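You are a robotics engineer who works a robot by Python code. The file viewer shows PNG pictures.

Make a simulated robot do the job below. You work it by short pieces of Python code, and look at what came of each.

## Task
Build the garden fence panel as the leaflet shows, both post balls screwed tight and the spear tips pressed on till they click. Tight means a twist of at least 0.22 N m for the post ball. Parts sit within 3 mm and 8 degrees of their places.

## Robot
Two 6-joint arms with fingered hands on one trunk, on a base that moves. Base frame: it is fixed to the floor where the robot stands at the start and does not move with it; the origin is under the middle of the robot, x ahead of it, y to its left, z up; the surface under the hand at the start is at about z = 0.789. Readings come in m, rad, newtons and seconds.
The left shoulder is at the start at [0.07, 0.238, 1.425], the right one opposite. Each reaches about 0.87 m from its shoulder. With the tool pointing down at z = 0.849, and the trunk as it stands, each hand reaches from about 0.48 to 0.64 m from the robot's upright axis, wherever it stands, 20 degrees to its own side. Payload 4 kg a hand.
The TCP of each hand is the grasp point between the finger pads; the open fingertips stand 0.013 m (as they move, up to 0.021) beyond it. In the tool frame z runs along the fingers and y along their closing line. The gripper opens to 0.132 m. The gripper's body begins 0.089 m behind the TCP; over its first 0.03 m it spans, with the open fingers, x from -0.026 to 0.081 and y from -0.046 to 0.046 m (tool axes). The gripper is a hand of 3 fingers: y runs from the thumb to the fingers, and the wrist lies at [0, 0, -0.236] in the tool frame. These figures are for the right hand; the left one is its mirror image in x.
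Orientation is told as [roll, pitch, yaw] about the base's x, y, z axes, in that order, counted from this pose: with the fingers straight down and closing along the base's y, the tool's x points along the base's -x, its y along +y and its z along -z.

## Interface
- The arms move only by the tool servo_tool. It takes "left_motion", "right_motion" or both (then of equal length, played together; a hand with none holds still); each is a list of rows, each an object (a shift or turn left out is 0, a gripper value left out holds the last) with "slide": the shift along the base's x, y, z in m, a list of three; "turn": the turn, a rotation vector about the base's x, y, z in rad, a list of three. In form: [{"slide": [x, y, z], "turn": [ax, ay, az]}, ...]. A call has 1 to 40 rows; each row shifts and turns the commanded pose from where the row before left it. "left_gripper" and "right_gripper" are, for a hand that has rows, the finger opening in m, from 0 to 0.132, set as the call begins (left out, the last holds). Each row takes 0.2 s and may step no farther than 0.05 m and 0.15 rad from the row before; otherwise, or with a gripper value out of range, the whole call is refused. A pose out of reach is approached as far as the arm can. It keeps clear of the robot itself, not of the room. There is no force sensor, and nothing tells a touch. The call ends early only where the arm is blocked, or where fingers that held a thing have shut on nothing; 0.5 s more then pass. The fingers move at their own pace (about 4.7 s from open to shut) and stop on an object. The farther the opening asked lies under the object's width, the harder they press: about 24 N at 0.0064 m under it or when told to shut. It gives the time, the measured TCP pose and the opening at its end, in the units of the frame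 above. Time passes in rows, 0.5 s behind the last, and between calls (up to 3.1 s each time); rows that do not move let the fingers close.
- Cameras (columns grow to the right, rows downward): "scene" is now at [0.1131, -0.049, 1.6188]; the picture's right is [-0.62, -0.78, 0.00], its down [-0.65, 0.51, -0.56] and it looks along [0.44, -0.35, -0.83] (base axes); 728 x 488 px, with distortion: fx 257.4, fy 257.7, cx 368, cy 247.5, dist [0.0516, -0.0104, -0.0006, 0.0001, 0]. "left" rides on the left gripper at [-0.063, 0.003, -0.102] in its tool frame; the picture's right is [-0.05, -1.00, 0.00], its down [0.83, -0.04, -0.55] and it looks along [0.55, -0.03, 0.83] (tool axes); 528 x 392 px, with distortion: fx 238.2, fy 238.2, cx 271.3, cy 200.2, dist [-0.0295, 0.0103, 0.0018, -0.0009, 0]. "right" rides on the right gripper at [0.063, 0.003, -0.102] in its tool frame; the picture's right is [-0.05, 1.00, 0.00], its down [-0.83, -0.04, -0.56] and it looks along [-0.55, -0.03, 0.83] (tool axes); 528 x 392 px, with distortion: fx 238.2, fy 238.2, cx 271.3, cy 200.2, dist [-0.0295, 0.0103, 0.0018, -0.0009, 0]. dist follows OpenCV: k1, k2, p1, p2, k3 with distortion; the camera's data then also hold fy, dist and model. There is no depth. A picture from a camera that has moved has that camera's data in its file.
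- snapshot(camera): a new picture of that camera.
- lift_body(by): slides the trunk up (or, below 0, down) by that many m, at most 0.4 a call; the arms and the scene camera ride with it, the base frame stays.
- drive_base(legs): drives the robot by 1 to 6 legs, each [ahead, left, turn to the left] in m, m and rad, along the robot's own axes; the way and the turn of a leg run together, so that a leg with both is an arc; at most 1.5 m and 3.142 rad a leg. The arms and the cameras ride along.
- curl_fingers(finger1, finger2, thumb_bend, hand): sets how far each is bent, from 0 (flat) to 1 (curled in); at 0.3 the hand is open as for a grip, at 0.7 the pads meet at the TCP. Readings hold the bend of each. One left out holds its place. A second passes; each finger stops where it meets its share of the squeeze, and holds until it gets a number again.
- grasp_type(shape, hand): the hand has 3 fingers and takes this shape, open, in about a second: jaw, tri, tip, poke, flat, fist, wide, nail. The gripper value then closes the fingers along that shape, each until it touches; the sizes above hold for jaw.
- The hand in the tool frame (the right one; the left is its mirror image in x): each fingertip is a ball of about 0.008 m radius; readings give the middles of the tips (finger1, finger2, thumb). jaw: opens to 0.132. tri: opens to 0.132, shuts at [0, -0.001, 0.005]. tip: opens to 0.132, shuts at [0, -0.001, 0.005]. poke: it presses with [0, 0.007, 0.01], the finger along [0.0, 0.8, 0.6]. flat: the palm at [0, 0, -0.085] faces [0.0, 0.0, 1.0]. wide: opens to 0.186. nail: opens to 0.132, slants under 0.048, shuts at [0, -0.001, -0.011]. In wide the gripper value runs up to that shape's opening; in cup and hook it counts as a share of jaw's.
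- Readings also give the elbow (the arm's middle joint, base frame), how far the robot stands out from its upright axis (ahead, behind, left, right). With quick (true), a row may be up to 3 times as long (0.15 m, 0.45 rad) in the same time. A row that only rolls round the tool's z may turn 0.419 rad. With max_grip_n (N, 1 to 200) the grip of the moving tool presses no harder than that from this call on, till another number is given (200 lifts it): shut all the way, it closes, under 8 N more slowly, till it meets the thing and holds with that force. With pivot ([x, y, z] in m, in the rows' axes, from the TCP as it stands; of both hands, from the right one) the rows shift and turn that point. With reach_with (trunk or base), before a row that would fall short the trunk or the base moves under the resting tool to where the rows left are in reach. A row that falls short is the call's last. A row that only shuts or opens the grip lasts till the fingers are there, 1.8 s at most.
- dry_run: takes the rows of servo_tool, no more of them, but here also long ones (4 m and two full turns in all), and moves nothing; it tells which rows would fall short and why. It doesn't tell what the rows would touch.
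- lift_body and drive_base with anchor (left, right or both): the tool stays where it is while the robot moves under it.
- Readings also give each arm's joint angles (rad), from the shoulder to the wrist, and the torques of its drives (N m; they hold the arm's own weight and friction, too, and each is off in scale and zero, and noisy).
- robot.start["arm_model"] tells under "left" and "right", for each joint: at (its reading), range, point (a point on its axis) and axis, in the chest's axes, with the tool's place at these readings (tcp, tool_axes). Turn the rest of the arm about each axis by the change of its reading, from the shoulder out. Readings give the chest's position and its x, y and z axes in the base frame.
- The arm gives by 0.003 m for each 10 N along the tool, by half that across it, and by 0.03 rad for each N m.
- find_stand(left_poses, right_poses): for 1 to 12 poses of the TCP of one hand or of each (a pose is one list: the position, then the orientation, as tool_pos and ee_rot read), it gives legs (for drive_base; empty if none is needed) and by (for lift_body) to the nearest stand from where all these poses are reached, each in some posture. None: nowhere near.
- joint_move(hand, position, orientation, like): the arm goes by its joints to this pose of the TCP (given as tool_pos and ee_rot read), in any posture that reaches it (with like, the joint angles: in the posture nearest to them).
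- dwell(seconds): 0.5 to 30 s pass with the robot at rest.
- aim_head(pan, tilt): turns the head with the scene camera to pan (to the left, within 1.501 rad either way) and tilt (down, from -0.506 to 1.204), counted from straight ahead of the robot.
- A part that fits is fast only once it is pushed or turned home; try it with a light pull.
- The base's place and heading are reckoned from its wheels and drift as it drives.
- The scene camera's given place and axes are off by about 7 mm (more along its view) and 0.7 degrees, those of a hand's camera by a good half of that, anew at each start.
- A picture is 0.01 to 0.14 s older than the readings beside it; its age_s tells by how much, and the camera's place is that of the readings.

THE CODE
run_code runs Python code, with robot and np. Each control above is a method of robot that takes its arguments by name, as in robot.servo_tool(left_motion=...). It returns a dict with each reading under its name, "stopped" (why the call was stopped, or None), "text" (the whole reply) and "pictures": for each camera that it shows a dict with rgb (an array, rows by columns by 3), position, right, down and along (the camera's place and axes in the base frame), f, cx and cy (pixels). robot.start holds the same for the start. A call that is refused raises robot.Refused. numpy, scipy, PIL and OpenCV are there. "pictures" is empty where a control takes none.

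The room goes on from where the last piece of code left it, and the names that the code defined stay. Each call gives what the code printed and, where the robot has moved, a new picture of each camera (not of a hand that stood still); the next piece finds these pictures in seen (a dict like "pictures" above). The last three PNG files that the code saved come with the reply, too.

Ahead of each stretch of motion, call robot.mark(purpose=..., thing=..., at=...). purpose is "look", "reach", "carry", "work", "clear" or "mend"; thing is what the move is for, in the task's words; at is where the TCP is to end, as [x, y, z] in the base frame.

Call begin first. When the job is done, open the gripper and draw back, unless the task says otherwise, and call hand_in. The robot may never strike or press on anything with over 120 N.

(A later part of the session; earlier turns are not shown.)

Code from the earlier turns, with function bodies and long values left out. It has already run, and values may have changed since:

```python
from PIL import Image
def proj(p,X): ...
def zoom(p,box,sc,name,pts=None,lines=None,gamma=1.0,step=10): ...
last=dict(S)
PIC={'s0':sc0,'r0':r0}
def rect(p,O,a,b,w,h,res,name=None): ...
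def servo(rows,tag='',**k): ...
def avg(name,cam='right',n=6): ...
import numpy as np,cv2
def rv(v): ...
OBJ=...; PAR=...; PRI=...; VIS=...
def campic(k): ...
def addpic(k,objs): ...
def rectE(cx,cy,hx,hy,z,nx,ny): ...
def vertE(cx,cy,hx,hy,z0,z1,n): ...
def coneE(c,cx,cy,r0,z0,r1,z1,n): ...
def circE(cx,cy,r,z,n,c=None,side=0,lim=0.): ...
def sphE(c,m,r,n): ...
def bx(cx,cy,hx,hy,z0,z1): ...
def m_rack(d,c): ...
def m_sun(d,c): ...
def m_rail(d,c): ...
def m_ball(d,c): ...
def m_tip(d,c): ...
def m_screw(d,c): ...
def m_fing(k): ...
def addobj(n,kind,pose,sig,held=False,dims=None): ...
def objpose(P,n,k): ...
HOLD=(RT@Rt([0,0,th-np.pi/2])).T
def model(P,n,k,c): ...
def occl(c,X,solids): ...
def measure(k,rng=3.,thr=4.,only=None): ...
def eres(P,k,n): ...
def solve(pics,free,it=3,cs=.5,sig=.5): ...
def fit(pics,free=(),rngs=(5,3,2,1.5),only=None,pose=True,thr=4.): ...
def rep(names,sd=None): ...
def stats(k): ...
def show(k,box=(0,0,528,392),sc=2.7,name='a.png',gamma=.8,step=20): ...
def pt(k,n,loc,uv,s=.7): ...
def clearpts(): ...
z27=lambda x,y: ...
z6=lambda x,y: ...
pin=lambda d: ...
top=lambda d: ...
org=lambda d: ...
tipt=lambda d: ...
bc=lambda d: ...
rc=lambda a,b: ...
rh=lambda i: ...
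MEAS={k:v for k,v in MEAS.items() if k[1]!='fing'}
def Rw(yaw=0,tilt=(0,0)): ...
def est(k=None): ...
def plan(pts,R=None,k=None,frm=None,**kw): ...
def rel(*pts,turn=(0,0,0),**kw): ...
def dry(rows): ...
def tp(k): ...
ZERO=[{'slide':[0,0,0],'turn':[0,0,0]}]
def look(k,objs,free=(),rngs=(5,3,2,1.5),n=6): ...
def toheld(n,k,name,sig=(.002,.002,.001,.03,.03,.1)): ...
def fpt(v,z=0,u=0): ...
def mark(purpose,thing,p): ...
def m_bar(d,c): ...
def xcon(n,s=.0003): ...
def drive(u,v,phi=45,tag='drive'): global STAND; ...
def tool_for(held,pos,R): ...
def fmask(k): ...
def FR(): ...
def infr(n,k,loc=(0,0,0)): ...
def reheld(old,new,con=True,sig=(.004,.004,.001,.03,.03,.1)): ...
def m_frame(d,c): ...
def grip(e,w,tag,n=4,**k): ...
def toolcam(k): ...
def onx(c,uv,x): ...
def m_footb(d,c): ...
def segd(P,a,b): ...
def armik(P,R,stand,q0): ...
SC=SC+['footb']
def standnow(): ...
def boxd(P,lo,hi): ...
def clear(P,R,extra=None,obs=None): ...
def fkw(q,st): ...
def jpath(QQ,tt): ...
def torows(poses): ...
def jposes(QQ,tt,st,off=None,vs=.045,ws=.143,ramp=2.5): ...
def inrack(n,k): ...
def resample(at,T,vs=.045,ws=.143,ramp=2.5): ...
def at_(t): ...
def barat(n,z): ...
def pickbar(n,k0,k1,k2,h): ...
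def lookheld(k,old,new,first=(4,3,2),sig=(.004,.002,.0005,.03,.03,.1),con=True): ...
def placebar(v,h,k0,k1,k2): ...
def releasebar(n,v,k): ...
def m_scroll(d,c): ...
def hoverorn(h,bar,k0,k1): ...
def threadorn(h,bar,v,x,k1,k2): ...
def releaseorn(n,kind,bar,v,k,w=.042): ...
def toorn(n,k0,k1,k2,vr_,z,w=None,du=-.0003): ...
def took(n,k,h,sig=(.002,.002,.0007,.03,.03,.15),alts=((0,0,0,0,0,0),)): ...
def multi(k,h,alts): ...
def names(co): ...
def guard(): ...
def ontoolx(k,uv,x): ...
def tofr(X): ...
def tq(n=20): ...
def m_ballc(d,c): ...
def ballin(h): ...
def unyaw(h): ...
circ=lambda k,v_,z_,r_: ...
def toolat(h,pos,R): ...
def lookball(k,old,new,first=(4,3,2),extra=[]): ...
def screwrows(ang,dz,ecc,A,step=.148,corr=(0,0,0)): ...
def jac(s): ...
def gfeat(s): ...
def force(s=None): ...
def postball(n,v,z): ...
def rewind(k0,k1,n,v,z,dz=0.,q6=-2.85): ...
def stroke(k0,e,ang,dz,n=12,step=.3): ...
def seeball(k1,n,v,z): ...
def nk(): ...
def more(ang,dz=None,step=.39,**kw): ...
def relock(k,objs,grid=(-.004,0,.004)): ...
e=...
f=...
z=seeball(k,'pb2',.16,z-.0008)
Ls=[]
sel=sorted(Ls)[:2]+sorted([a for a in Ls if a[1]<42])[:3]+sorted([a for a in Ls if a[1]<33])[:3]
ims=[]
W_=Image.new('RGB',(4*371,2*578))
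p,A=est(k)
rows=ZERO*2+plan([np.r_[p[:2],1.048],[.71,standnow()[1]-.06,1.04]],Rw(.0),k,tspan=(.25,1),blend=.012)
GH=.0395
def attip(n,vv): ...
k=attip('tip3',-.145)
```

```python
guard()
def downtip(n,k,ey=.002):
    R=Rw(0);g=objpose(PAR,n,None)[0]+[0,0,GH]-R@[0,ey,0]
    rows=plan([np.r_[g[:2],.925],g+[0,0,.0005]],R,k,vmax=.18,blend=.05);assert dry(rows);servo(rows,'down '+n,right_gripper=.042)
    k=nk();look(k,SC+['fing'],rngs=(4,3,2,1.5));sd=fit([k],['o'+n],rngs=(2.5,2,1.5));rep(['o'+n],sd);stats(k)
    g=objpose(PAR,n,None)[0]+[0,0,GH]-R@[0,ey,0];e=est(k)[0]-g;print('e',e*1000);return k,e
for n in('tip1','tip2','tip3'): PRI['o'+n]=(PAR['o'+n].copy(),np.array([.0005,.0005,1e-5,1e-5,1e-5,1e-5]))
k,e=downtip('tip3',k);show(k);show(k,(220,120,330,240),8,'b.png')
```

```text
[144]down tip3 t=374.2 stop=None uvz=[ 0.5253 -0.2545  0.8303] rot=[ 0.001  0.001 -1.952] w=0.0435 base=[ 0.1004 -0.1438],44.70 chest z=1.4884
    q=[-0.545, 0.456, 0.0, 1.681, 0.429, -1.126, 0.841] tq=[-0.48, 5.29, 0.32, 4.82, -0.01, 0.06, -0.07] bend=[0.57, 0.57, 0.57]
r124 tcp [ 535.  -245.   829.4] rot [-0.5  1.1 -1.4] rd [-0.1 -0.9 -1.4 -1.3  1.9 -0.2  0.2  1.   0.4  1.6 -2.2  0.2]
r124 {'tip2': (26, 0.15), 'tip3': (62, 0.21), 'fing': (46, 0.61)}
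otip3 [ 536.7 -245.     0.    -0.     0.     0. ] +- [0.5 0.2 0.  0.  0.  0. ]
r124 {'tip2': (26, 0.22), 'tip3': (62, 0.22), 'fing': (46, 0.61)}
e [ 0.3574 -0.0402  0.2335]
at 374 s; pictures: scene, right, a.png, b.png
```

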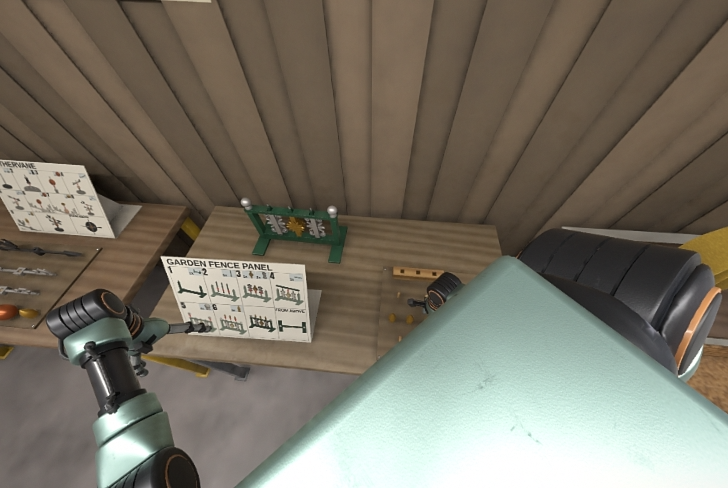

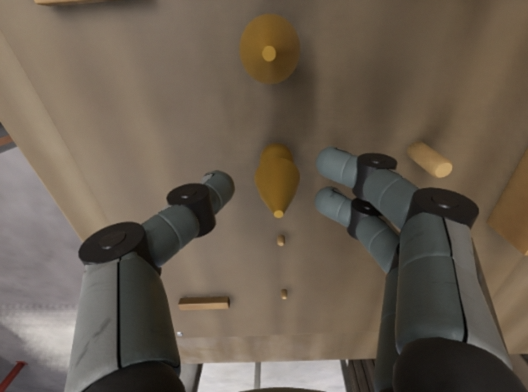

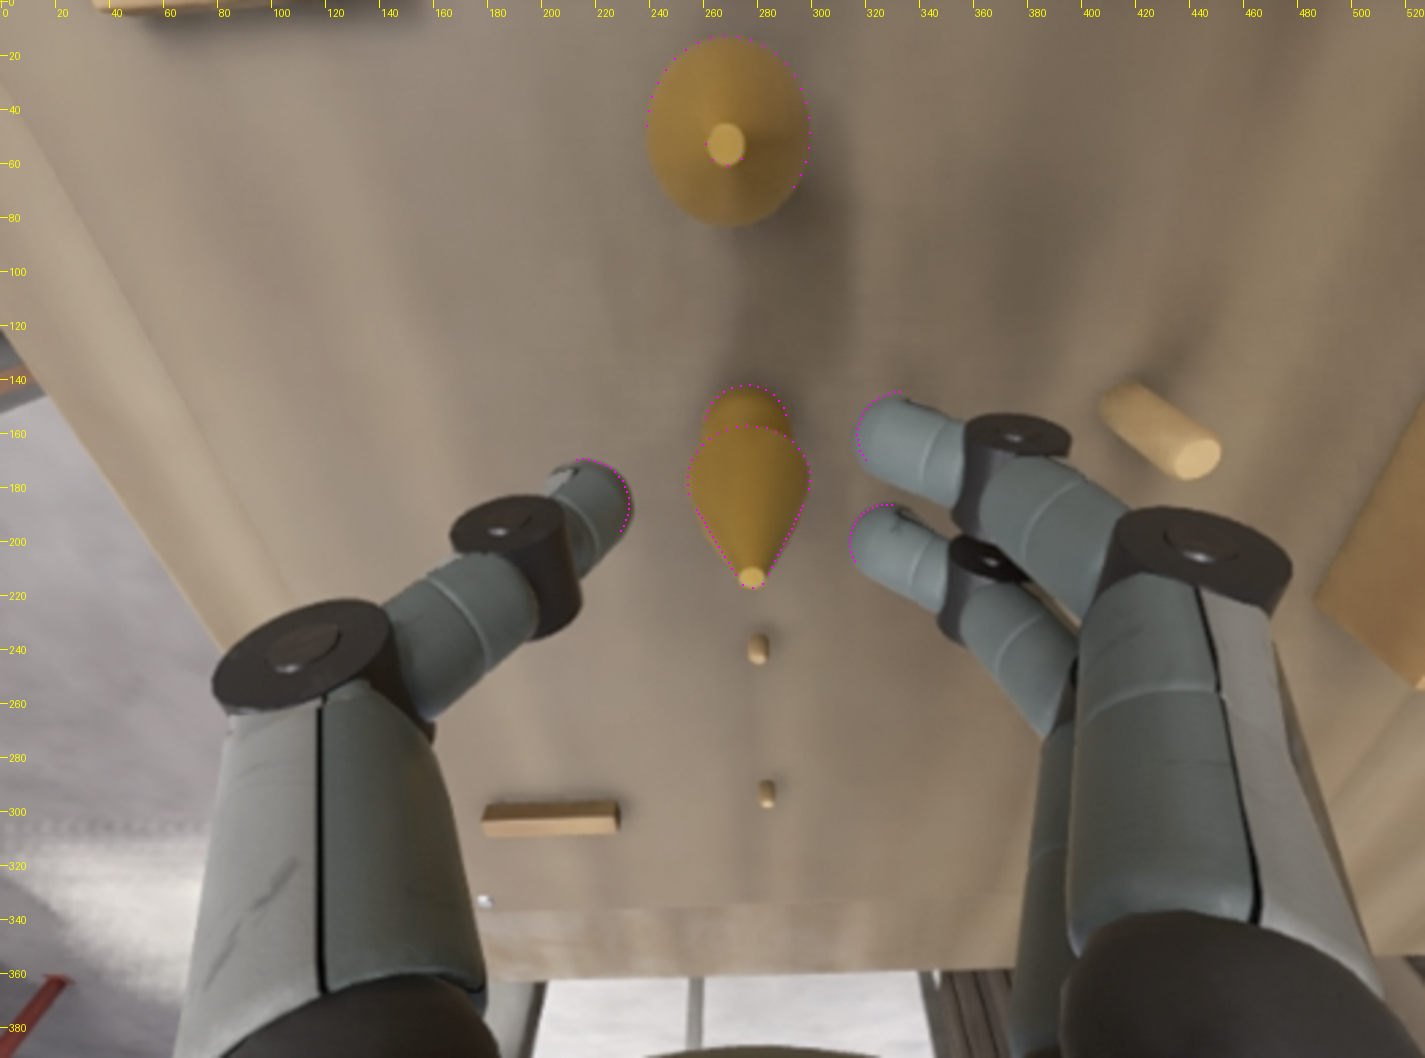

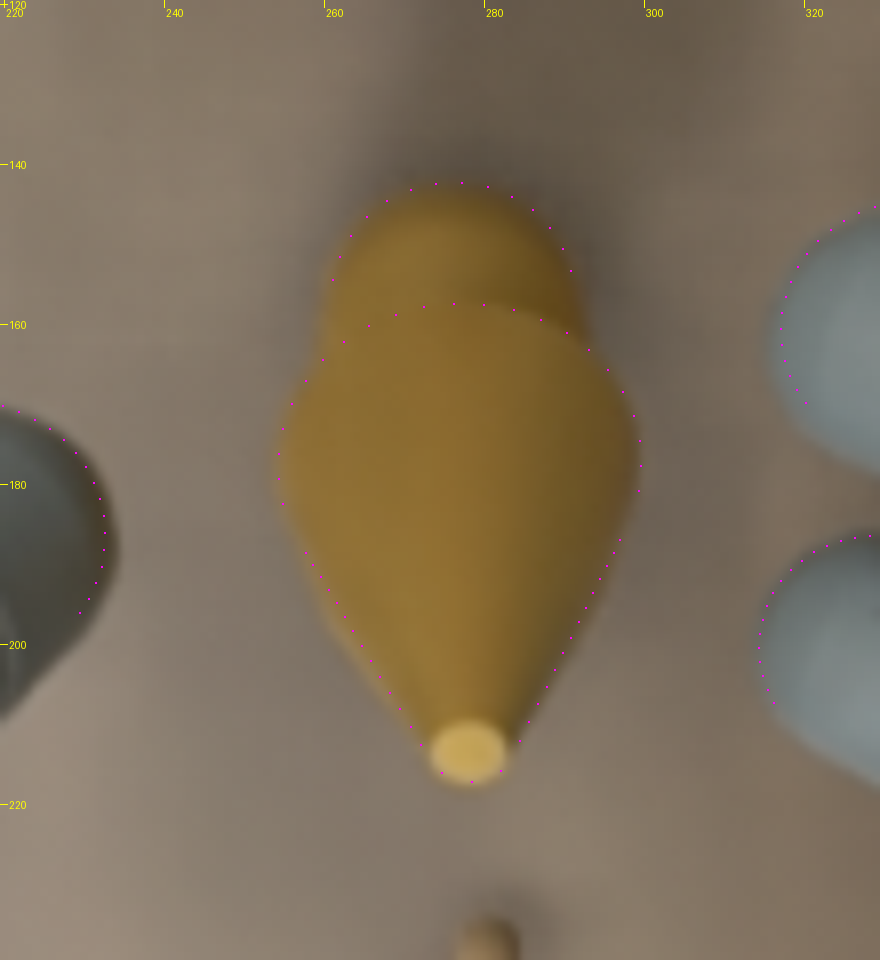

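```python
guard()
def arcE(r_,z_,an): return np.c_[r_*np.cos(an),r_*np.sin(an),0*an+z_,-np.sin(an),np.cos(an),0*an,0*an+.01]
def m_tipc(d,c):
    a0=np.arctan2(c[1],c[0]);far=np.linalg.norm(c)>.25
    if far: return m_tip(d,c) if False else ([arcE(d[0],d[1],a0+np.linspace(-1.85,1.85,44)),arcE(d[2],d[3],a0+np.pi+np.linspace(-1,1,20)),arcE(d[4],0,a0+np.linspace(-1.4,1.4,30))],[('s',[0,0,d[1]],d[0]*.85)])
    return [arcE(d[0],d[1],a0+np.linspace(-1.85,1.85,44)),arcE(d[2],d[3],a0+np.linspace(-np.pi,np.pi,20,endpoint=False)),arcE(d[4],0,a0+np.linspace(-1.4,1.4,30))],[('s',[0,0,d[1]],d[0]*.85)]
PAR['dtipc']=PAR['dtip'].copy();PRI['dtipc']=(PAR['dtipc'].copy(),np.array([.0005,.0004,.0005,.0005,.0005]))
for n in('tip1','tip2','tip3'):
    OBJ[n]=('tipc','dtipc',False)
    for kk in [a for a in MEAS if a[1]==n]: del MEAS[kk]
sd=fit(['r123','r124','r74','r76'],['dtipc','otip1','otip2','otip3'],rngs=(2,1.5,1.2));rep(['dtipc','otip2','otip3'],sd);tp(k);stats(k)
e=est(k)[0]-(objpose(PAR,'tip3',None)[0]+[-.002,0,GH]);print(e*1000)
TS=(.002,.002,.0015,.1,.1,1e-5)
def tipin(h): x=PAR['o'+h];c=x[:3]+rv(x[3:])@[0,0,.034];print(h,'grip ring in tool',np.round(HOLD@c*1000,1),'axis',np.round(HOLD@rv(x[3:])[:,2],3));return HOLD@c
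r=grip(e*.7,0.0,'grip tip',n=6,max_grip_n=18)
k=nk();took('tip3',k,'t3',sig=TS,alts=[(0,0,0,0,0,0),(0,0,0,0,.04,0),(0,0,0,0,-.04,0),(0,0,0,.04,0,0),(0,0,0,-.04,0,0)]);tipin('t3');force();show(k,(200,110,360,250),6,'b.png')
```

```text
dtipc [12.4 29.5  2.  61.6  9.6] +- [0.  0.1 0.  0.2 0.1]
otip2 [ 535.4 -184.8    0.     0.     0.     0. ] +- [0.1 0.1 0.  0.  0.  0. ]
otip3 [ 536.6 -244.7    0.    -0.    -0.     0. ] +- [0.1 0.1 0.  0.  0.  0. ]
r124 tcp [ 535.  -244.8  829.5] rot [-1.1  1.2 -2.5] rd [ 0.1 -1.5 -1.4 -1.9  2.  -0.1  0.4  0.6  0.4  1.  -2.1  0.3]
r124 {'tip2': (60, 0.19), 'tip3': (81, 0.12), 'fing': (42, 0.55)}
[ 0.4569 -0.187   0.1363]
[145]grip tip t=377.4 stop=None uvz=[ 0.5248 -0.2558  0.8296] rot=[ 0.001  0.001 -1.952] w=0.0156 base=[ 0.1004 -0.1438],44.70 chest z=1.4884
    q=[-0.545, 0.454, 0.0, 1.681, 0.428, -1.126, 0.841] tq=[-0.55, 6.42, 0.27, 4.45, -0.04, 0.02, -0.11] bend=[0.67, 0.67, 0.65]
[[0.0119, 0.013, 0.0035], [-0.0116, 0.0136, 0.0045], [0.0001, -0.0153, 0.0031]]
ot3 [  1.9  -0.2 -38.9   0.    0.6   1.7] +- 
[43. 29. 43. 44. 28.]
r125 tcp [ 534.7 -244.5  828.8] rot [-0.  -0.6 -1.7] rd [-0.2  0.4 -1.4 -0.9  0.4  0.1  0.2 -0.4  0.1  0.2 -0.5 -0.1]
ot3 [  1.7  -0.2 -38.7   0.3   5.4   1.7] +- [0.2 0.3 0.9 7.1 3.7 0. ]
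r125 {'tip2': (61, 0.15), 't3': (47, 0.1)}
t3 grip ring in tool [-0.2  1.8  4.7] axis [-0.     0.005 -1.   ]
hand pushes uvz N [ 0.   0.2 -1.1] twist z Nm 0.043 dtq [ 0.02  0.31 -0.41  0.04  0.03 -0.05]
at 377 s; pictures: scene, right, b.png
```

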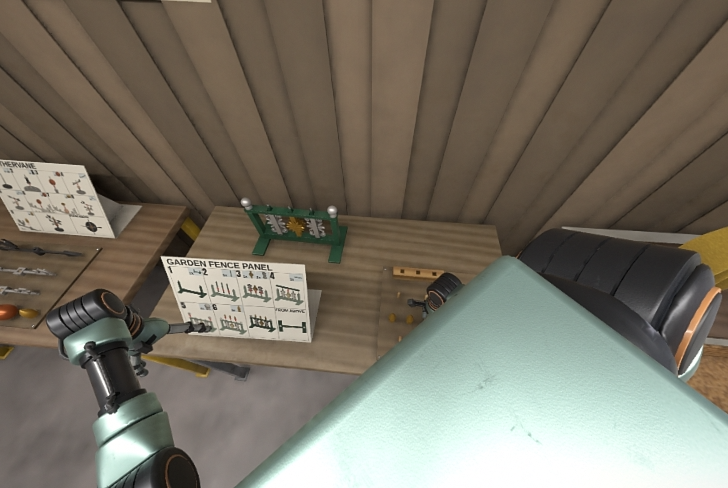

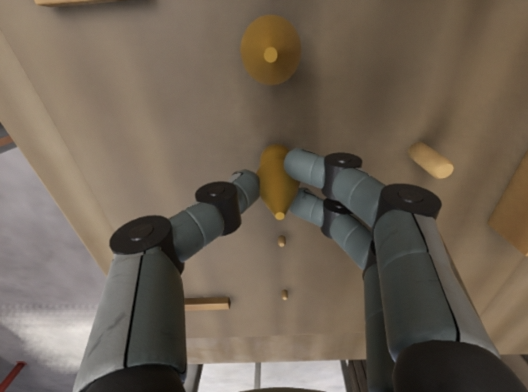

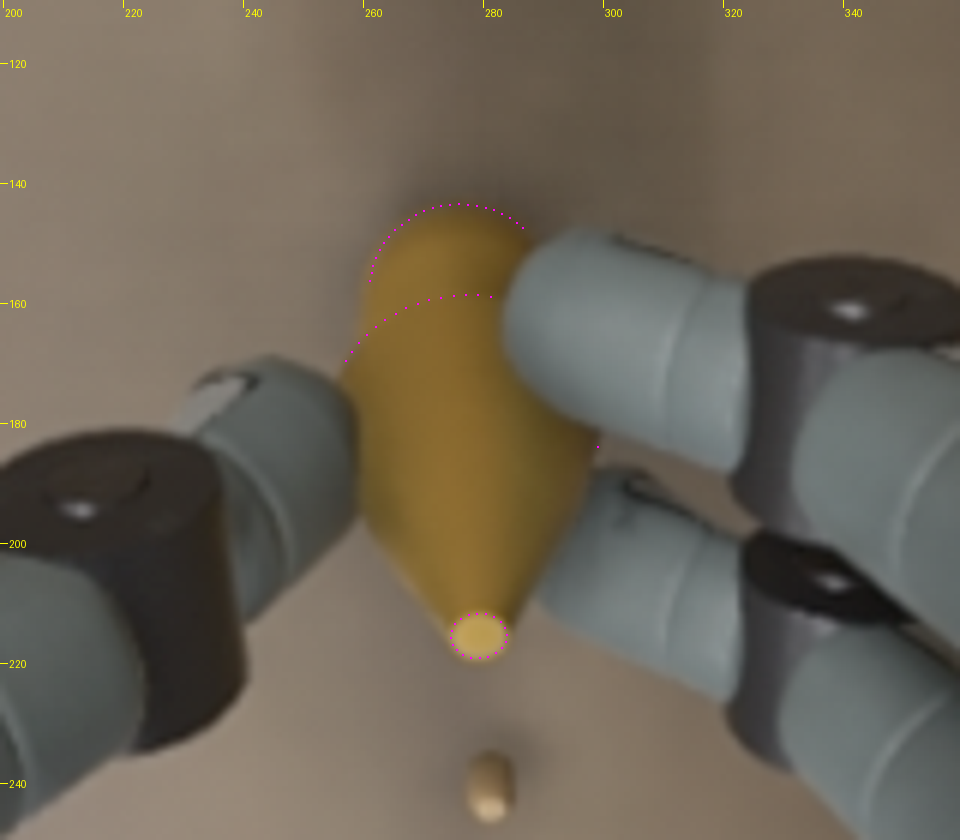

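```python
guard()
mark('carry','spear tip',fpt(.08,.25))
def looktip(old,new,lock=False):
    k=nk();reheld(old,new,False,TS);avg(k);addpic(k,SC+[new])
    if lock: relock(k,SC)
    else: fit([k],rngs=(4,3,2),only=SC)
    sd=fit([k],['o'+new],rngs=(3,2,1.5,1.2));tp(k);stats(k);c=tipin(new);return k,c
c0=tipin('t3')
r=servo(rel([0,0,.006],vmax=.03),'ease up');k,c=looktip('t3','t3a');force()
assert np.abs(c-c0).max()<.0015
p,A=est(k)
rows=plan([p+[0,0,.11],[.75,standnow()[1]-.035,1.07]],Rw(0),k,blend=.06);assert dry(rows);r=servo(rows,'lift');print(r['right_fingertips'])
k,c=looktip('t3a','t3b');show(k,(200,110,360,250),6,'b.png')
```

```text
t3 grip ring in tool [-0.2  1.8  4.7] axis [-0.     0.005 -1.   ]
[146]ease up t=378.0 stop=None uvz=[ 0.5244 -0.256   0.8355] rot=[ 0.001  0.001 -1.952] w=0.0155 base=[ 0.1004 -0.1438],44.70 chest z=1.4884
    q=[-0.557, 0.468, 0.0, 1.703, 0.436, -1.133, 0.853] tq=[-1.32, 6.5, 0.1, 4.71, 0.02, -0.1, -0.02] bend=[0.67, 0.66, 0.65]
r126 tcp [ 535.1 -245.8  834.5] rot [-0.2 -0.2 -1.6] rd [ 1.3 -0.3 -1.6 -1.1  0.7  0.  -1.5  0.4  0.2  0.4 -0.5 -0.2]
r126 {'rack': (3, 0.04), 'tip2': (59, 0.26), 't3a': (47, 0.08)}
t3a grip ring in tool [-0.2  1.9  4.8] axis [-0.018  0.014 -1.   ]
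hand pushes uvz N [-0.6 -0.3 -0.3] twist z Nm -0.043 dtq [-0.68  0.32 -0.15  0.1  -0.09  0.04]
[147]lift t=381.5 stop=None uvz=[ 0.7387 -0.1762  1.0724] rot=[ 0.     0.001 -1.952] w=0.015 base=[ 0.1004 -0.1438],44.70 chest z=1.4893
    q=[0.049, 0.873, 0.0, 1.716, 0.883, -1.71, 0.899] tq=[7.86, 11.57, 0.41, 4.11, -0.14, -0.09, -0.04] bend=[0.67, 0.66, 0.66]
[[0.0122, 0.0132, 0.0048], [-0.0116, 0.0136, 0.0045], [0.0001, -0.0153, 0.0031]]
r127 tcp [ 749.1 -165.4 1072.2] rot [-0.   1.4 -0.8] rd [ 0.6  0.  -0.4 -0.9  1.3 -1.2 -0.7 -0.  -0.8  1.2 -1.4  1.1]
r127 {'rack': (152, 0.15), 'tip1': (32, 0.12), 'tip2': (35, 0.13), 'sw1': (7, 0.16), 'sw2': (10, 0.3), 't3b': (42, 0.1)}
t3b grip ring in tool [0.  2.2 4.7] axis [-0.     0.029 -1.   ]
at 382 s; pictures: scene, right, b.png
```

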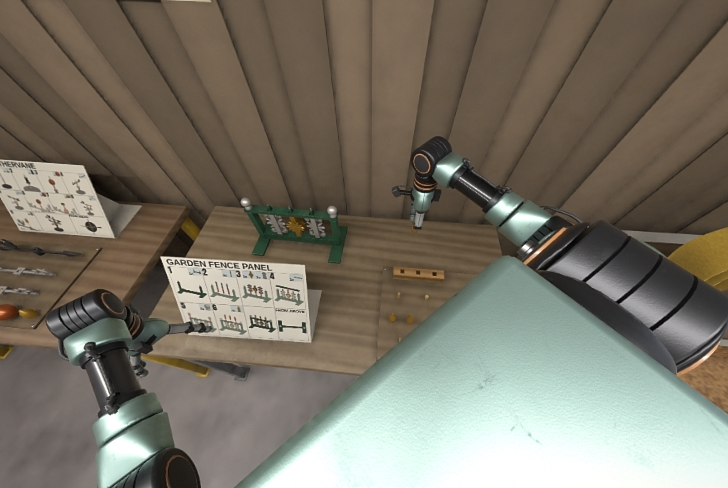

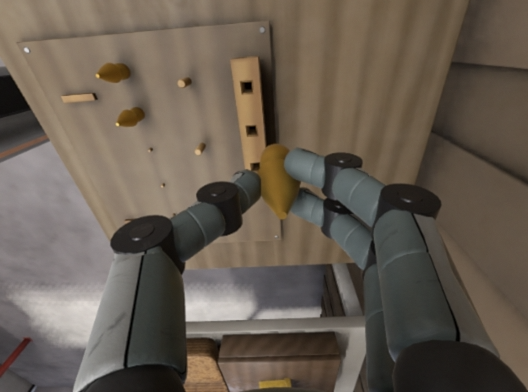

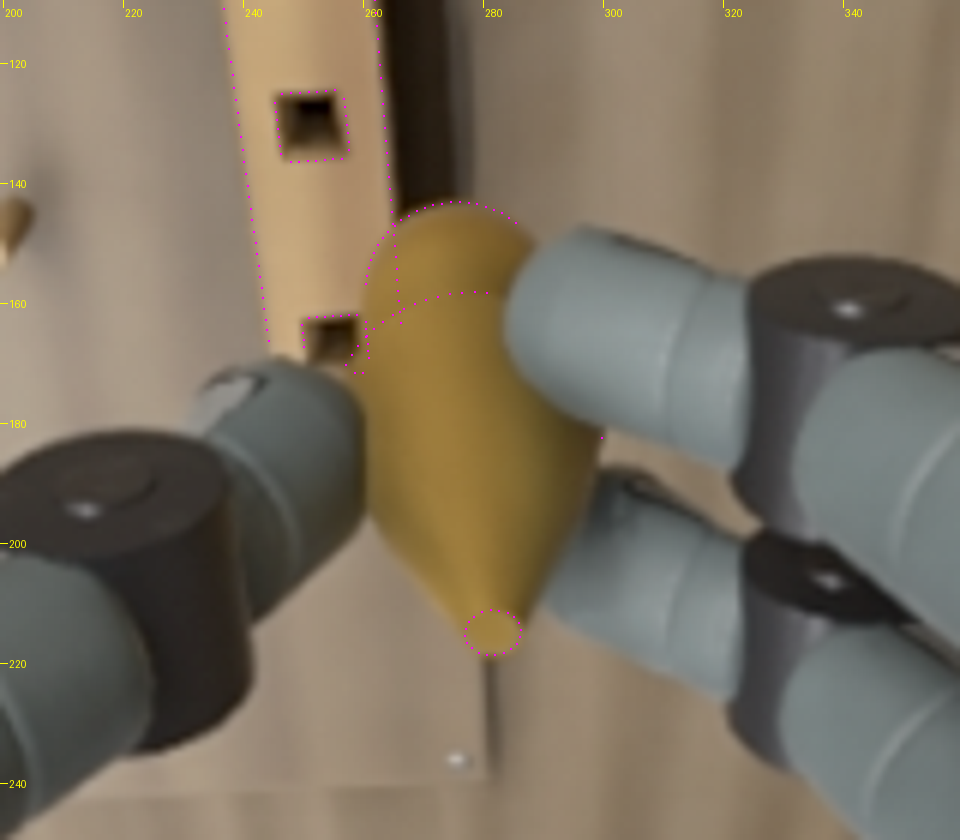

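```python
guard()
def pintop(b_): return objpose(PAR,b_,None)[0]+objpose(PAR,b_,None)[1]@[0,0,.2048]
def hovertip(h,b_,k):
    p,R=tool_for(h,pintop(b_)+[.0008,.0015,.0045],FR())
    rows=plan([p+[0,0,.014],p],R,k,vmax=.1,blend=.012,tspan=(0,.7));assert dry(rows);r=servo(rows,'hover tip');print(r['right_fingertips'])
    k,c=looktip(h,h+'h');x,a=infr(h+'h',k);print('pin',tofr(pintop(b_))*1000);return k,x,a
def fitbar(b_,v_,k):
    PRI['o'+b_]=(np.r_[fpt(v_,.0036)-[0,0,PAR['z0'][0]],0,0,0],np.array([.0003,.0003,.0003,.004,.004,.03]))
    sd=fit([k],['o'+b_],rngs=(2,1.5));print('pin',tofr(pintop(b_))*1000,len(eres(PAR,k,b_)) if (k,b_) in MEAS else 0)
mark('carry','spear tip',fpt(-.08,.25))
drive(.10,.215)
k,c=looktip('t3b','t3c',lock=True);show(k,name='a.png')
assert abs(PAR['ot3c'][4])<.12 and np.std(eres(PAR,k,'frl'))<.5
k,x,a=hovertip('t3c','fb1',k);show(k,(200,100,360,250),6,'b.png')
```

```text
[148]drive t=384.4 stop=None uvz=[0.7298 0.182  1.0735] rot=[-0.002 -0.001 -1.947] w=0.015 base=[0.0921 0.2064],44.88 chest z=1.4899
    q=[0.049, 0.874, 0.0, 1.716, 0.883, -1.71, 0.899] tq=[7.0, 12.27, 0.27, 4.34, 0.02, 0.09, -0.08] bend=[0.67, 0.66, 0.66]
[176. 266. 326. 254. 290. 309. 122. 159. 152.]
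r128 tcp [ 735.   195.6 1072.7] rot [-1.5  0.6  1.6] rd [-0.6  0.4 -1.3 -0.4 -1.2 -1.   0.7 -0.5 -0.   0.1 -1.   1.1]
r128 {'frame': (145, 0.33), 'rack': (98, 0.15), 'tip1': (5, 0.44), 'tip2': (20, 0.2), 'sw2': (5, 0.69), 'fb1': (40, 0.35), 'footb': (26, 0.18), 'fb2': (7, 0.54), 'frl': (116, 0.16), 't3c': (47, 0.32)}
r128 tcp [ 735.   195.6 1072.7] rot [-1.5  0.7  1.5] rd [-0.6  0.4 -1.4 -0.5 -1.2 -1.   0.7 -0.5 -0.   0.  -1.   1.1]
r128 {'frame': (133, 0.32), 'rack': (98, 0.14), 'tip1': (4, 0.36), 'tip2': (20, 0.2), 'sw2': (4, 0.59), 'fb1': (36, 0.3), 'footb': (23, 0.18), 'fb2': (4, 0.27), 'frl': (115, 0.16), 't3c': (47, 0.15)}
t3c grip ring in tool [-0.3  2.3  5.2] axis [ 0.002  0.027 -1.   ]
[149]hover tip t=386.2 stop=None uvz=[0.8283 0.1925 1.0408] rot=[ 0.029  0.006 -1.959] w=0.015 base=[0.092  0.2063],44.88 chest z=1.4884
    q=[0.405, 0.679, 0.0, 1.189, 0.609, -1.639, 0.56] tq=[10.49, 11.3, 0.33, 5.72, -0.11, 0.15, -0.03] bend=[0.67, 0.67, 0.66]
[[0.0122, 0.0132, 0.0034], [-0.0116, 0.0136, 0.0045], [0.0001, -0.0153, 0.0031]]
r129 tcp [ 835.8  206.4 1040.3] rot [  7.7 -28.1  -7.9] rd [ 0.9  0.2 -0.8  1.6  0.9 -0.2 -1.  -0.2  0.  -1.  -0.4  0.1]
r129 {'frame': (63, 0.15), 'rack': (99, 0.1), 'sw1': (4, 0.19), 'sw2': (5, 0.16), 'fb1': (17, 0.3), 'footb': (33, 0.21), 'fb2': (28, 0.23), 'frl': (134, 0.25), 'pb1': (65, 0.13), 't3ch': (53, 0.19)}
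t3ch grip ring in tool [-0.4  2.2  5.5] axis [-0.011  0.031 -0.999]
t3ch r129 in frame mm [ -0.  -78.4 211.1] rot [19.2  2.5 -1.9]
pin [ -0.  -80.  208.4]
at 386 s; pictures: scene, right, left, a.png, b.png
```

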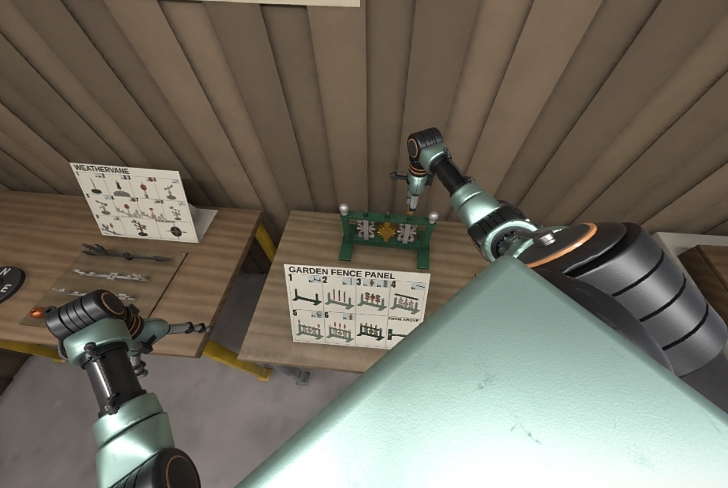

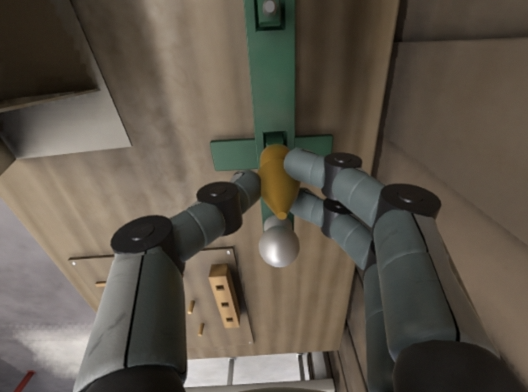

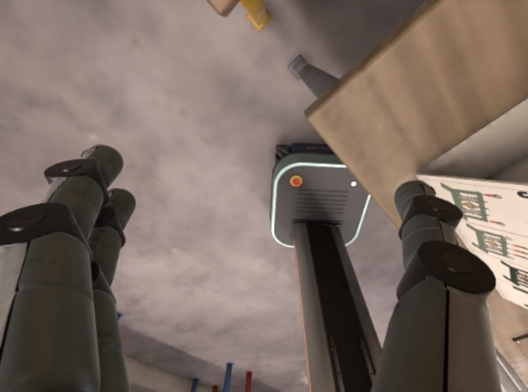

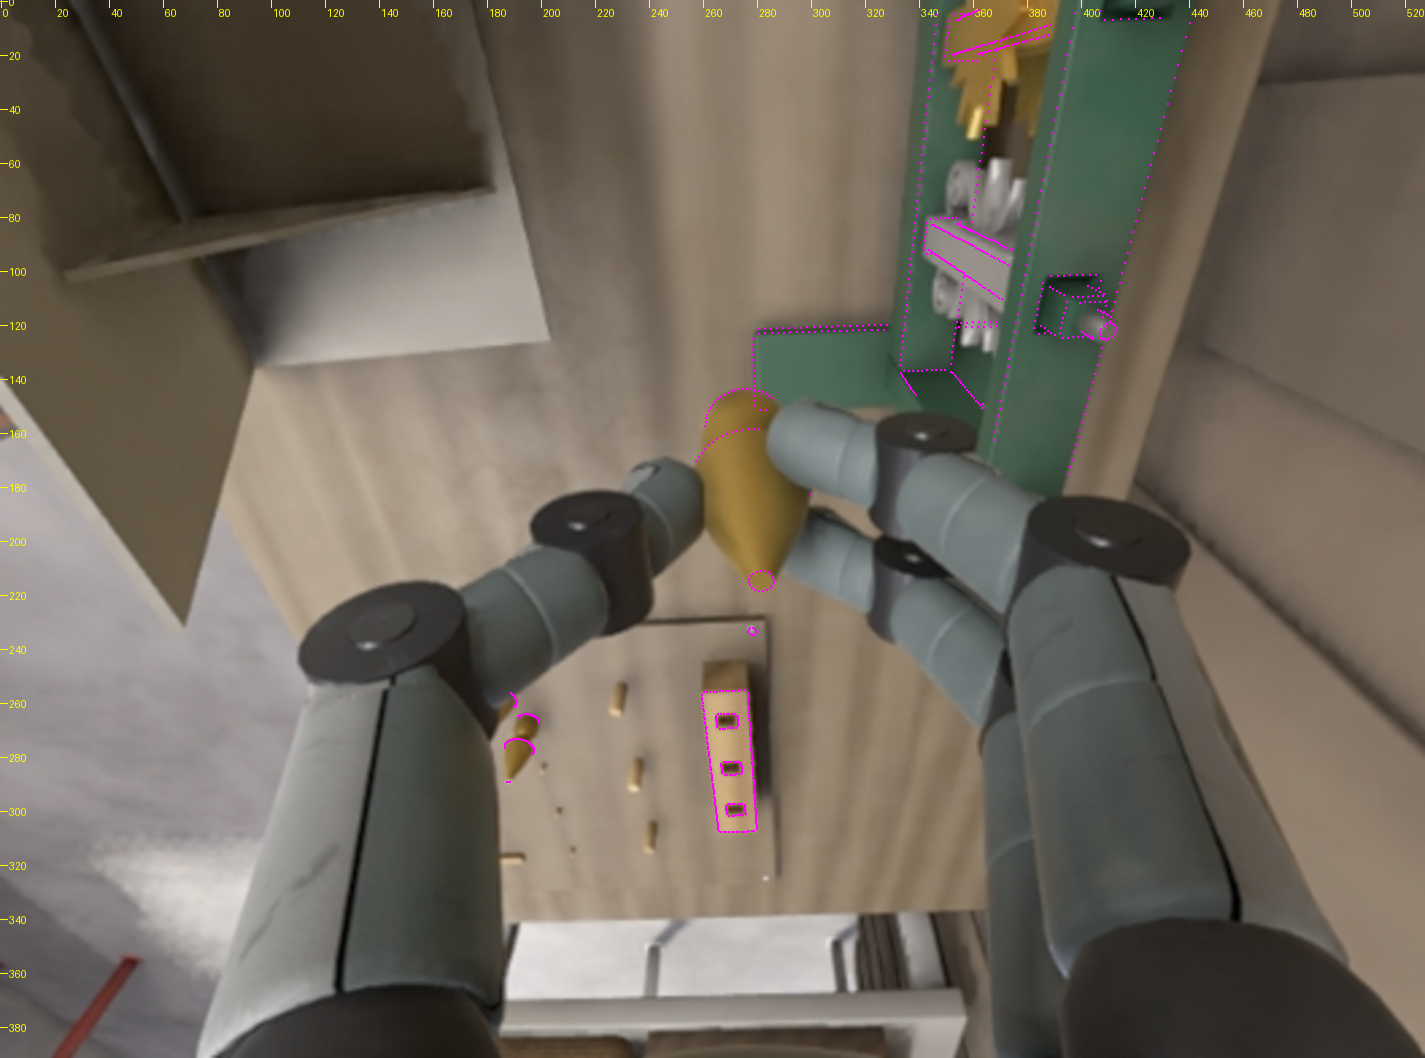

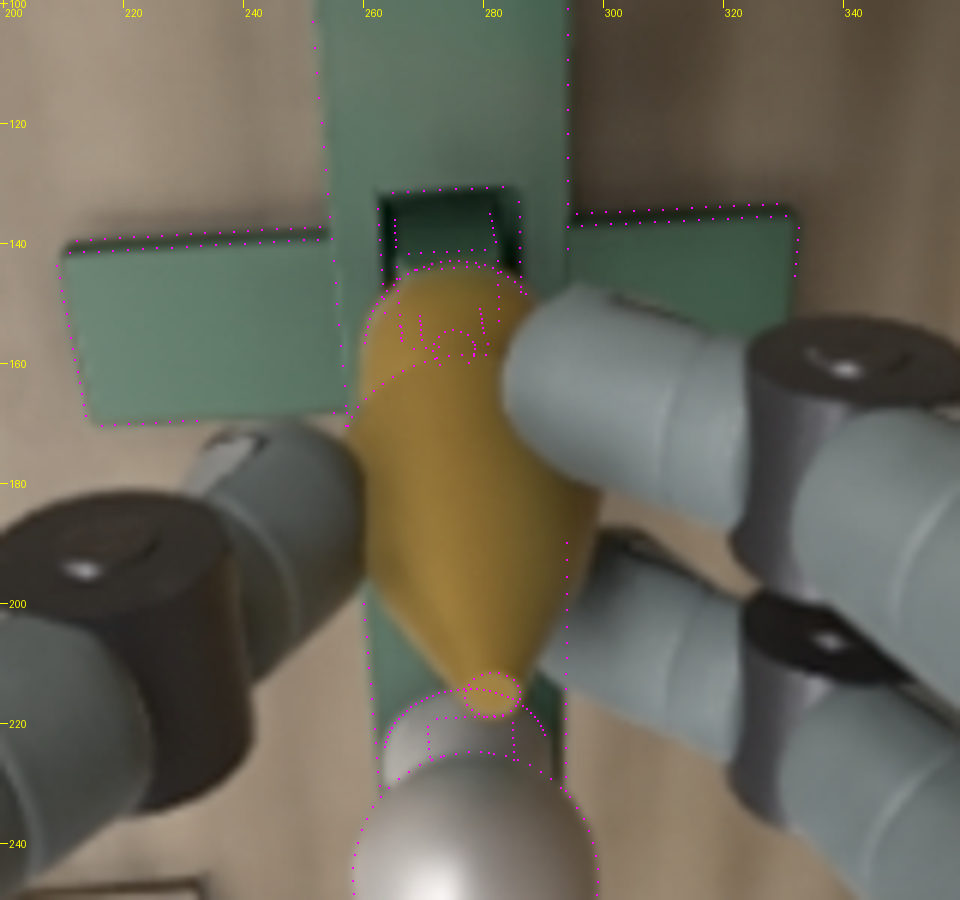

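```python
guard()
mark('work','spear tip',fpt(-.08,.236))
rows=rel([.0002,-.0011,-.001],[.0002,-.0011,-.0105],turn=(-.005,0,0),vmax=.02,blend=.001);assert dry(rows);r=servo(rows,'tip on pin');print(r['right_fingertips']);f=force()
k,c=looktip('t3ch','t3d');x,a=infr('t3d',k);show(k,(200,100,360,250),6,'b.png')
```

```text
[150]tip on pin t=387.3 stop=None uvz=[0.8313 0.1922 1.0339] rot=[ 0.031 -0.003 -1.96 ] w=0.0152 base=[0.092  0.2063],44.88 chest z=1.4886
    q=[0.412, 0.667, 0.0, 1.162, 0.586, -1.623, 0.548] tq=[9.97, 9.43, 0.08, 4.42, -0.18, 0.02, -0.04] bend=[0.67, 0.67, 0.65]
[[0.0122, 0.0132, 0.0034], [-0.0113, 0.014, 0.0036], [0.0001, -0.0153, 0.0031]]
hand pushes uvz N [ 0.2 -0.1 -2.6] twist z Nm -0.021 dtq [-0.8  -1.48 -0.93 -0.08 -0.    0.02]
r130 tcp [ 837.2  205.4 1033.8] rot [ -1.8 -31.5  -8.7] rd [-0.5 -1.3 -0.2  1.2 -0.5 -0.6  0.6  1.5  2.2 -0.5  0.4  0.6]
r130 {'frame': (66, 0.15), 'rack': (102, 0.09), 'sw1': (5, 0.13), 'sw2': (5, 0.24), 'fb1': (11, 0.52), 'footb': (33, 0.18), 'fb2': (24, 0.26), 'frl': (122, 0.3), 'pb1': (70, 0.12), 't3d': (55, 0.16)}
t3d grip ring in tool [-0.5  2.1  5.3] axis [-0.018  0.032 -0.999]
t3d r130 in frame mm [  1.4 -79.6 204.7] rot [16.3  0.4 -2.7]
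at 387 s; pictures: scene, right, b.png
```

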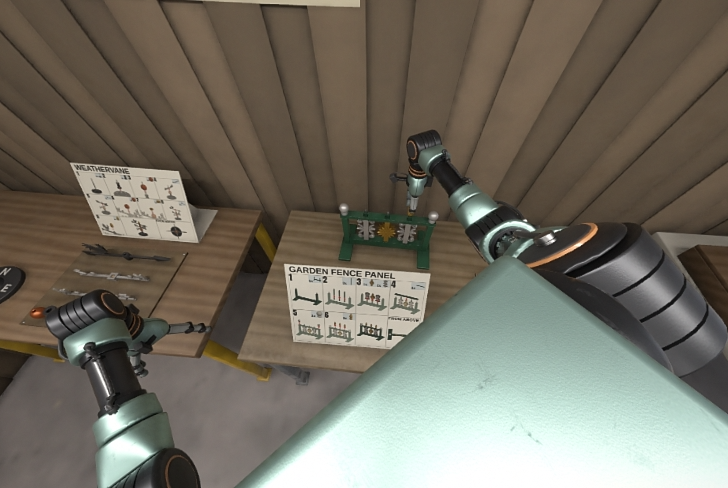

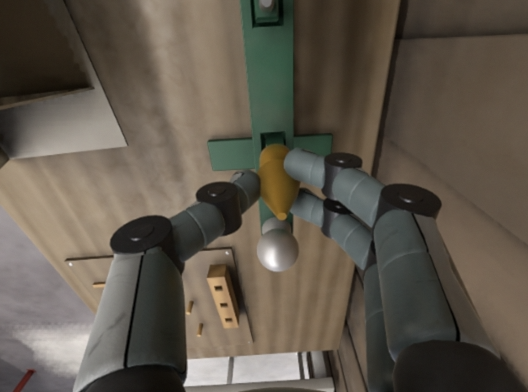

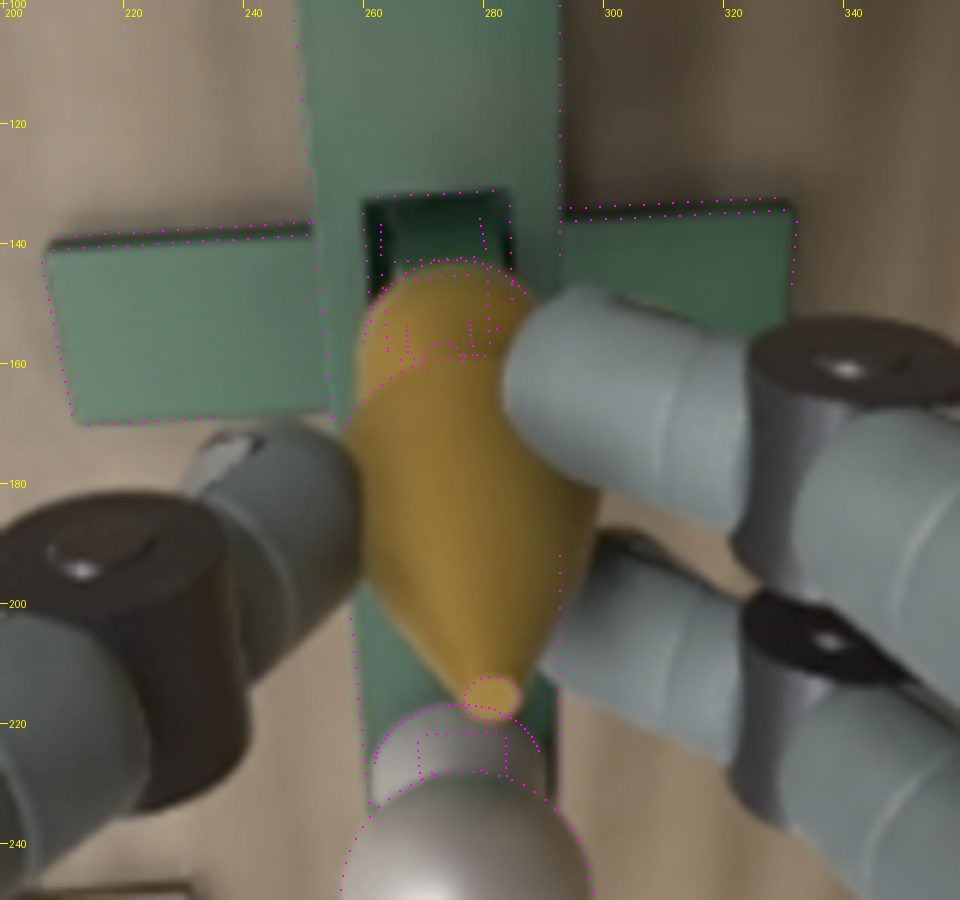

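```python
guard()
rows=rel([-.001,-.0002,-.009],vmax=.012);assert dry(rows);r=servo(rows,'press',right_gripper=0.0,max_grip_n=22);print(r['right_fingertips']);f=force()
k,c=looktip('t3d','t3e');x,a=infr('t3e',k);show(k,(200,100,360,250),6,'b.png')
```

```text
[151]press t=388.5 stop=None uvz=[0.8293 0.1915 1.0284] rot=[ 0.037 -0.002 -1.962] w=0.0149 base=[0.092  0.2063],44.88 chest z=1.49
    q=[0.407, 0.661, 0.0, 1.155, 0.583, -1.607, 0.545] tq=[6.6, 7.62, 0.06, 2.4, -0.16, -0.09, -0.1] bend=[0.68, 0.67, 0.66]
[[0.0122, 0.0132, 0.0034], [-0.0113, 0.014, 0.0036], [0.0, -0.0135, 0.0034]]
hand pushes uvz N [ 0.1 -0.3 -9.9] twist z Nm 0.039 dtq [-4.14 -3.25 -2.96 -0.06 -0.12 -0.04]
r131 tcp [ 835.6  205.2 1028.9] rot [ -1.2 -36.4  -8.1] rd [ 0.1 -0.4  0.8  0.9  0.5  1.4 -0.2  0.4  1.4  0.3  0.3 -1.5]
r131 {'frame': (64, 0.16), 'rack': (107, 0.1), 'sw1': (6, 0.3), 'sw2': (5, 0.29), 'fb1': (12, 0.35), 'footb': (32, 0.11), 'fb2': (20, 0.27), 'frl': (125, 0.38), 'pb1': (68, 0.18), 't3e': (49, 0.13)}
t3e grip ring in tool [-0.6  2.4  5. ] axis [-0.023  0.039 -0.999]
t3e r131 in frame mm [  0.  -79.7 200.1] rot [21.9  2.2 -2. ]
at 388 s; pictures: scene, right, b.png
```

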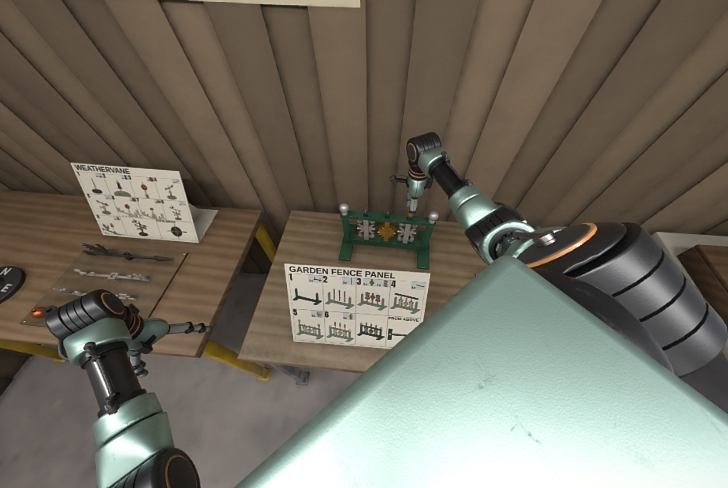

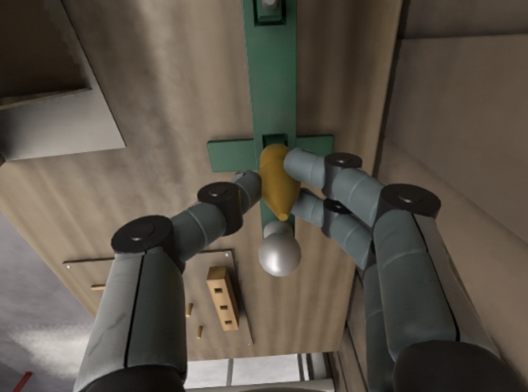

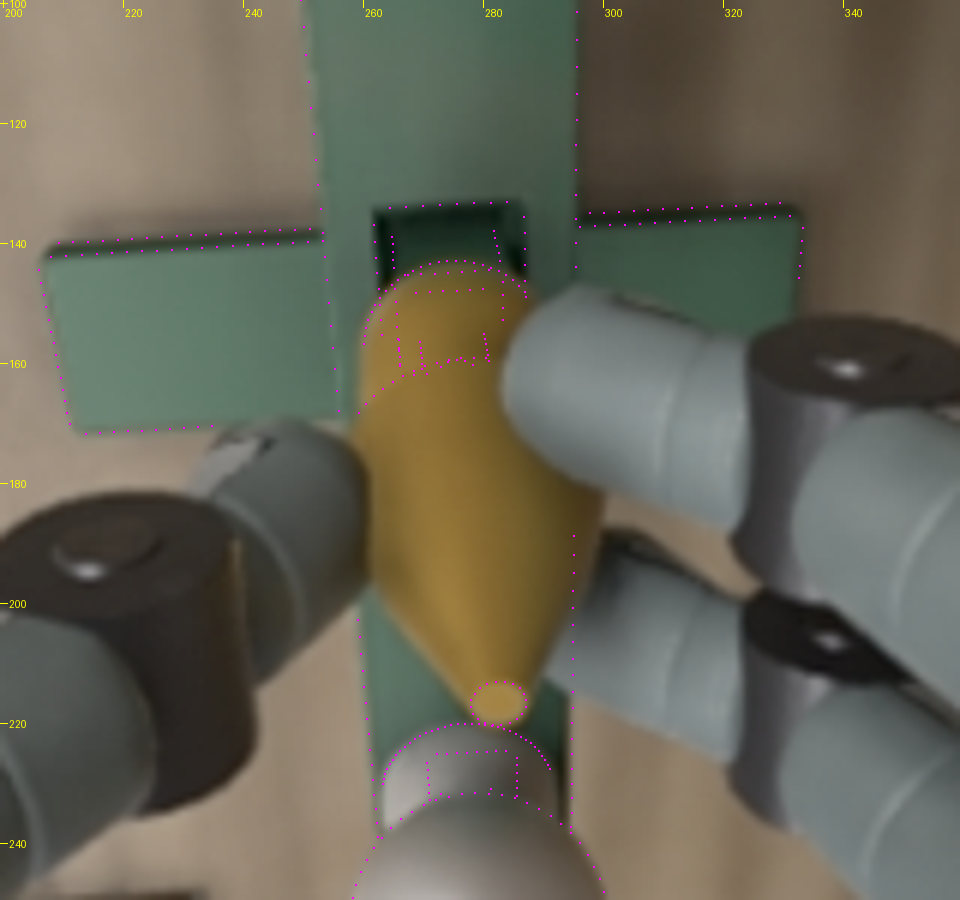

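```python
guard()
rows=rel([0,0,-.008],vmax=.012);assert dry(rows);r=servo(rows,'press');print(r['right_fingertips']);f=force()
k,c=looktip('t3e','t3f');x,a=infr('t3f',k);show(k,(200,100,360,250),6,'b.png')
```

```text
[152]press t=389.6 stop=None uvz=[0.8292 0.1913 1.0256] rot=[ 0.04   0.    -1.961] w=0.015 base=[0.092  0.2063],44.88 chest z=1.4894
    q=[0.412, 0.653, 0.0, 1.134, 0.571, -1.592, 0.538] tq=[3.25, 5.02, 0.31, -0.13, -0.07, -0.04, -0.09] bend=[0.68, 0.67, 0.66]
[[0.0122, 0.0132, 0.0034], [-0.0113, 0.014, 0.0036], [0.0, -0.0135, 0.0034]]
hand pushes uvz N [  0.5   0.1 -18.6] twist z Nm 0.027 dtq [-7.55 -5.79 -5.51  0.03 -0.07 -0.03]
r132 tcp [ 836.2  205.7 1024.9] rot [ -0.5 -40.5  -8.2] rd [ 0.3 -0.3 -1.1 -0.3 -0.4  0.  -0.4  0.3  0.2  0.8  0.9 -0. ]
r132 {'frame': (63, 0.14), 'rack': (107, 0.12), 'sw1': (6, 0.31), 'sw2': (5, 0.29), 'fb1': (7, 0.54), 'footb': (32, 0.17), 'fb2': (20, 0.3), 'frl': (124, 0.37), 'pb1': (65, 0.11), 't3f': (51, 0.13)}
t3f grip ring in tool [-0.6  2.5  4.6] axis [-0.013  0.048 -0.999]
t3f r132 in frame mm [  0.5 -79.5 196.6] rot [12.9  7.3 -2.2]
at 390 s; pictures: scene, right, b.png
```

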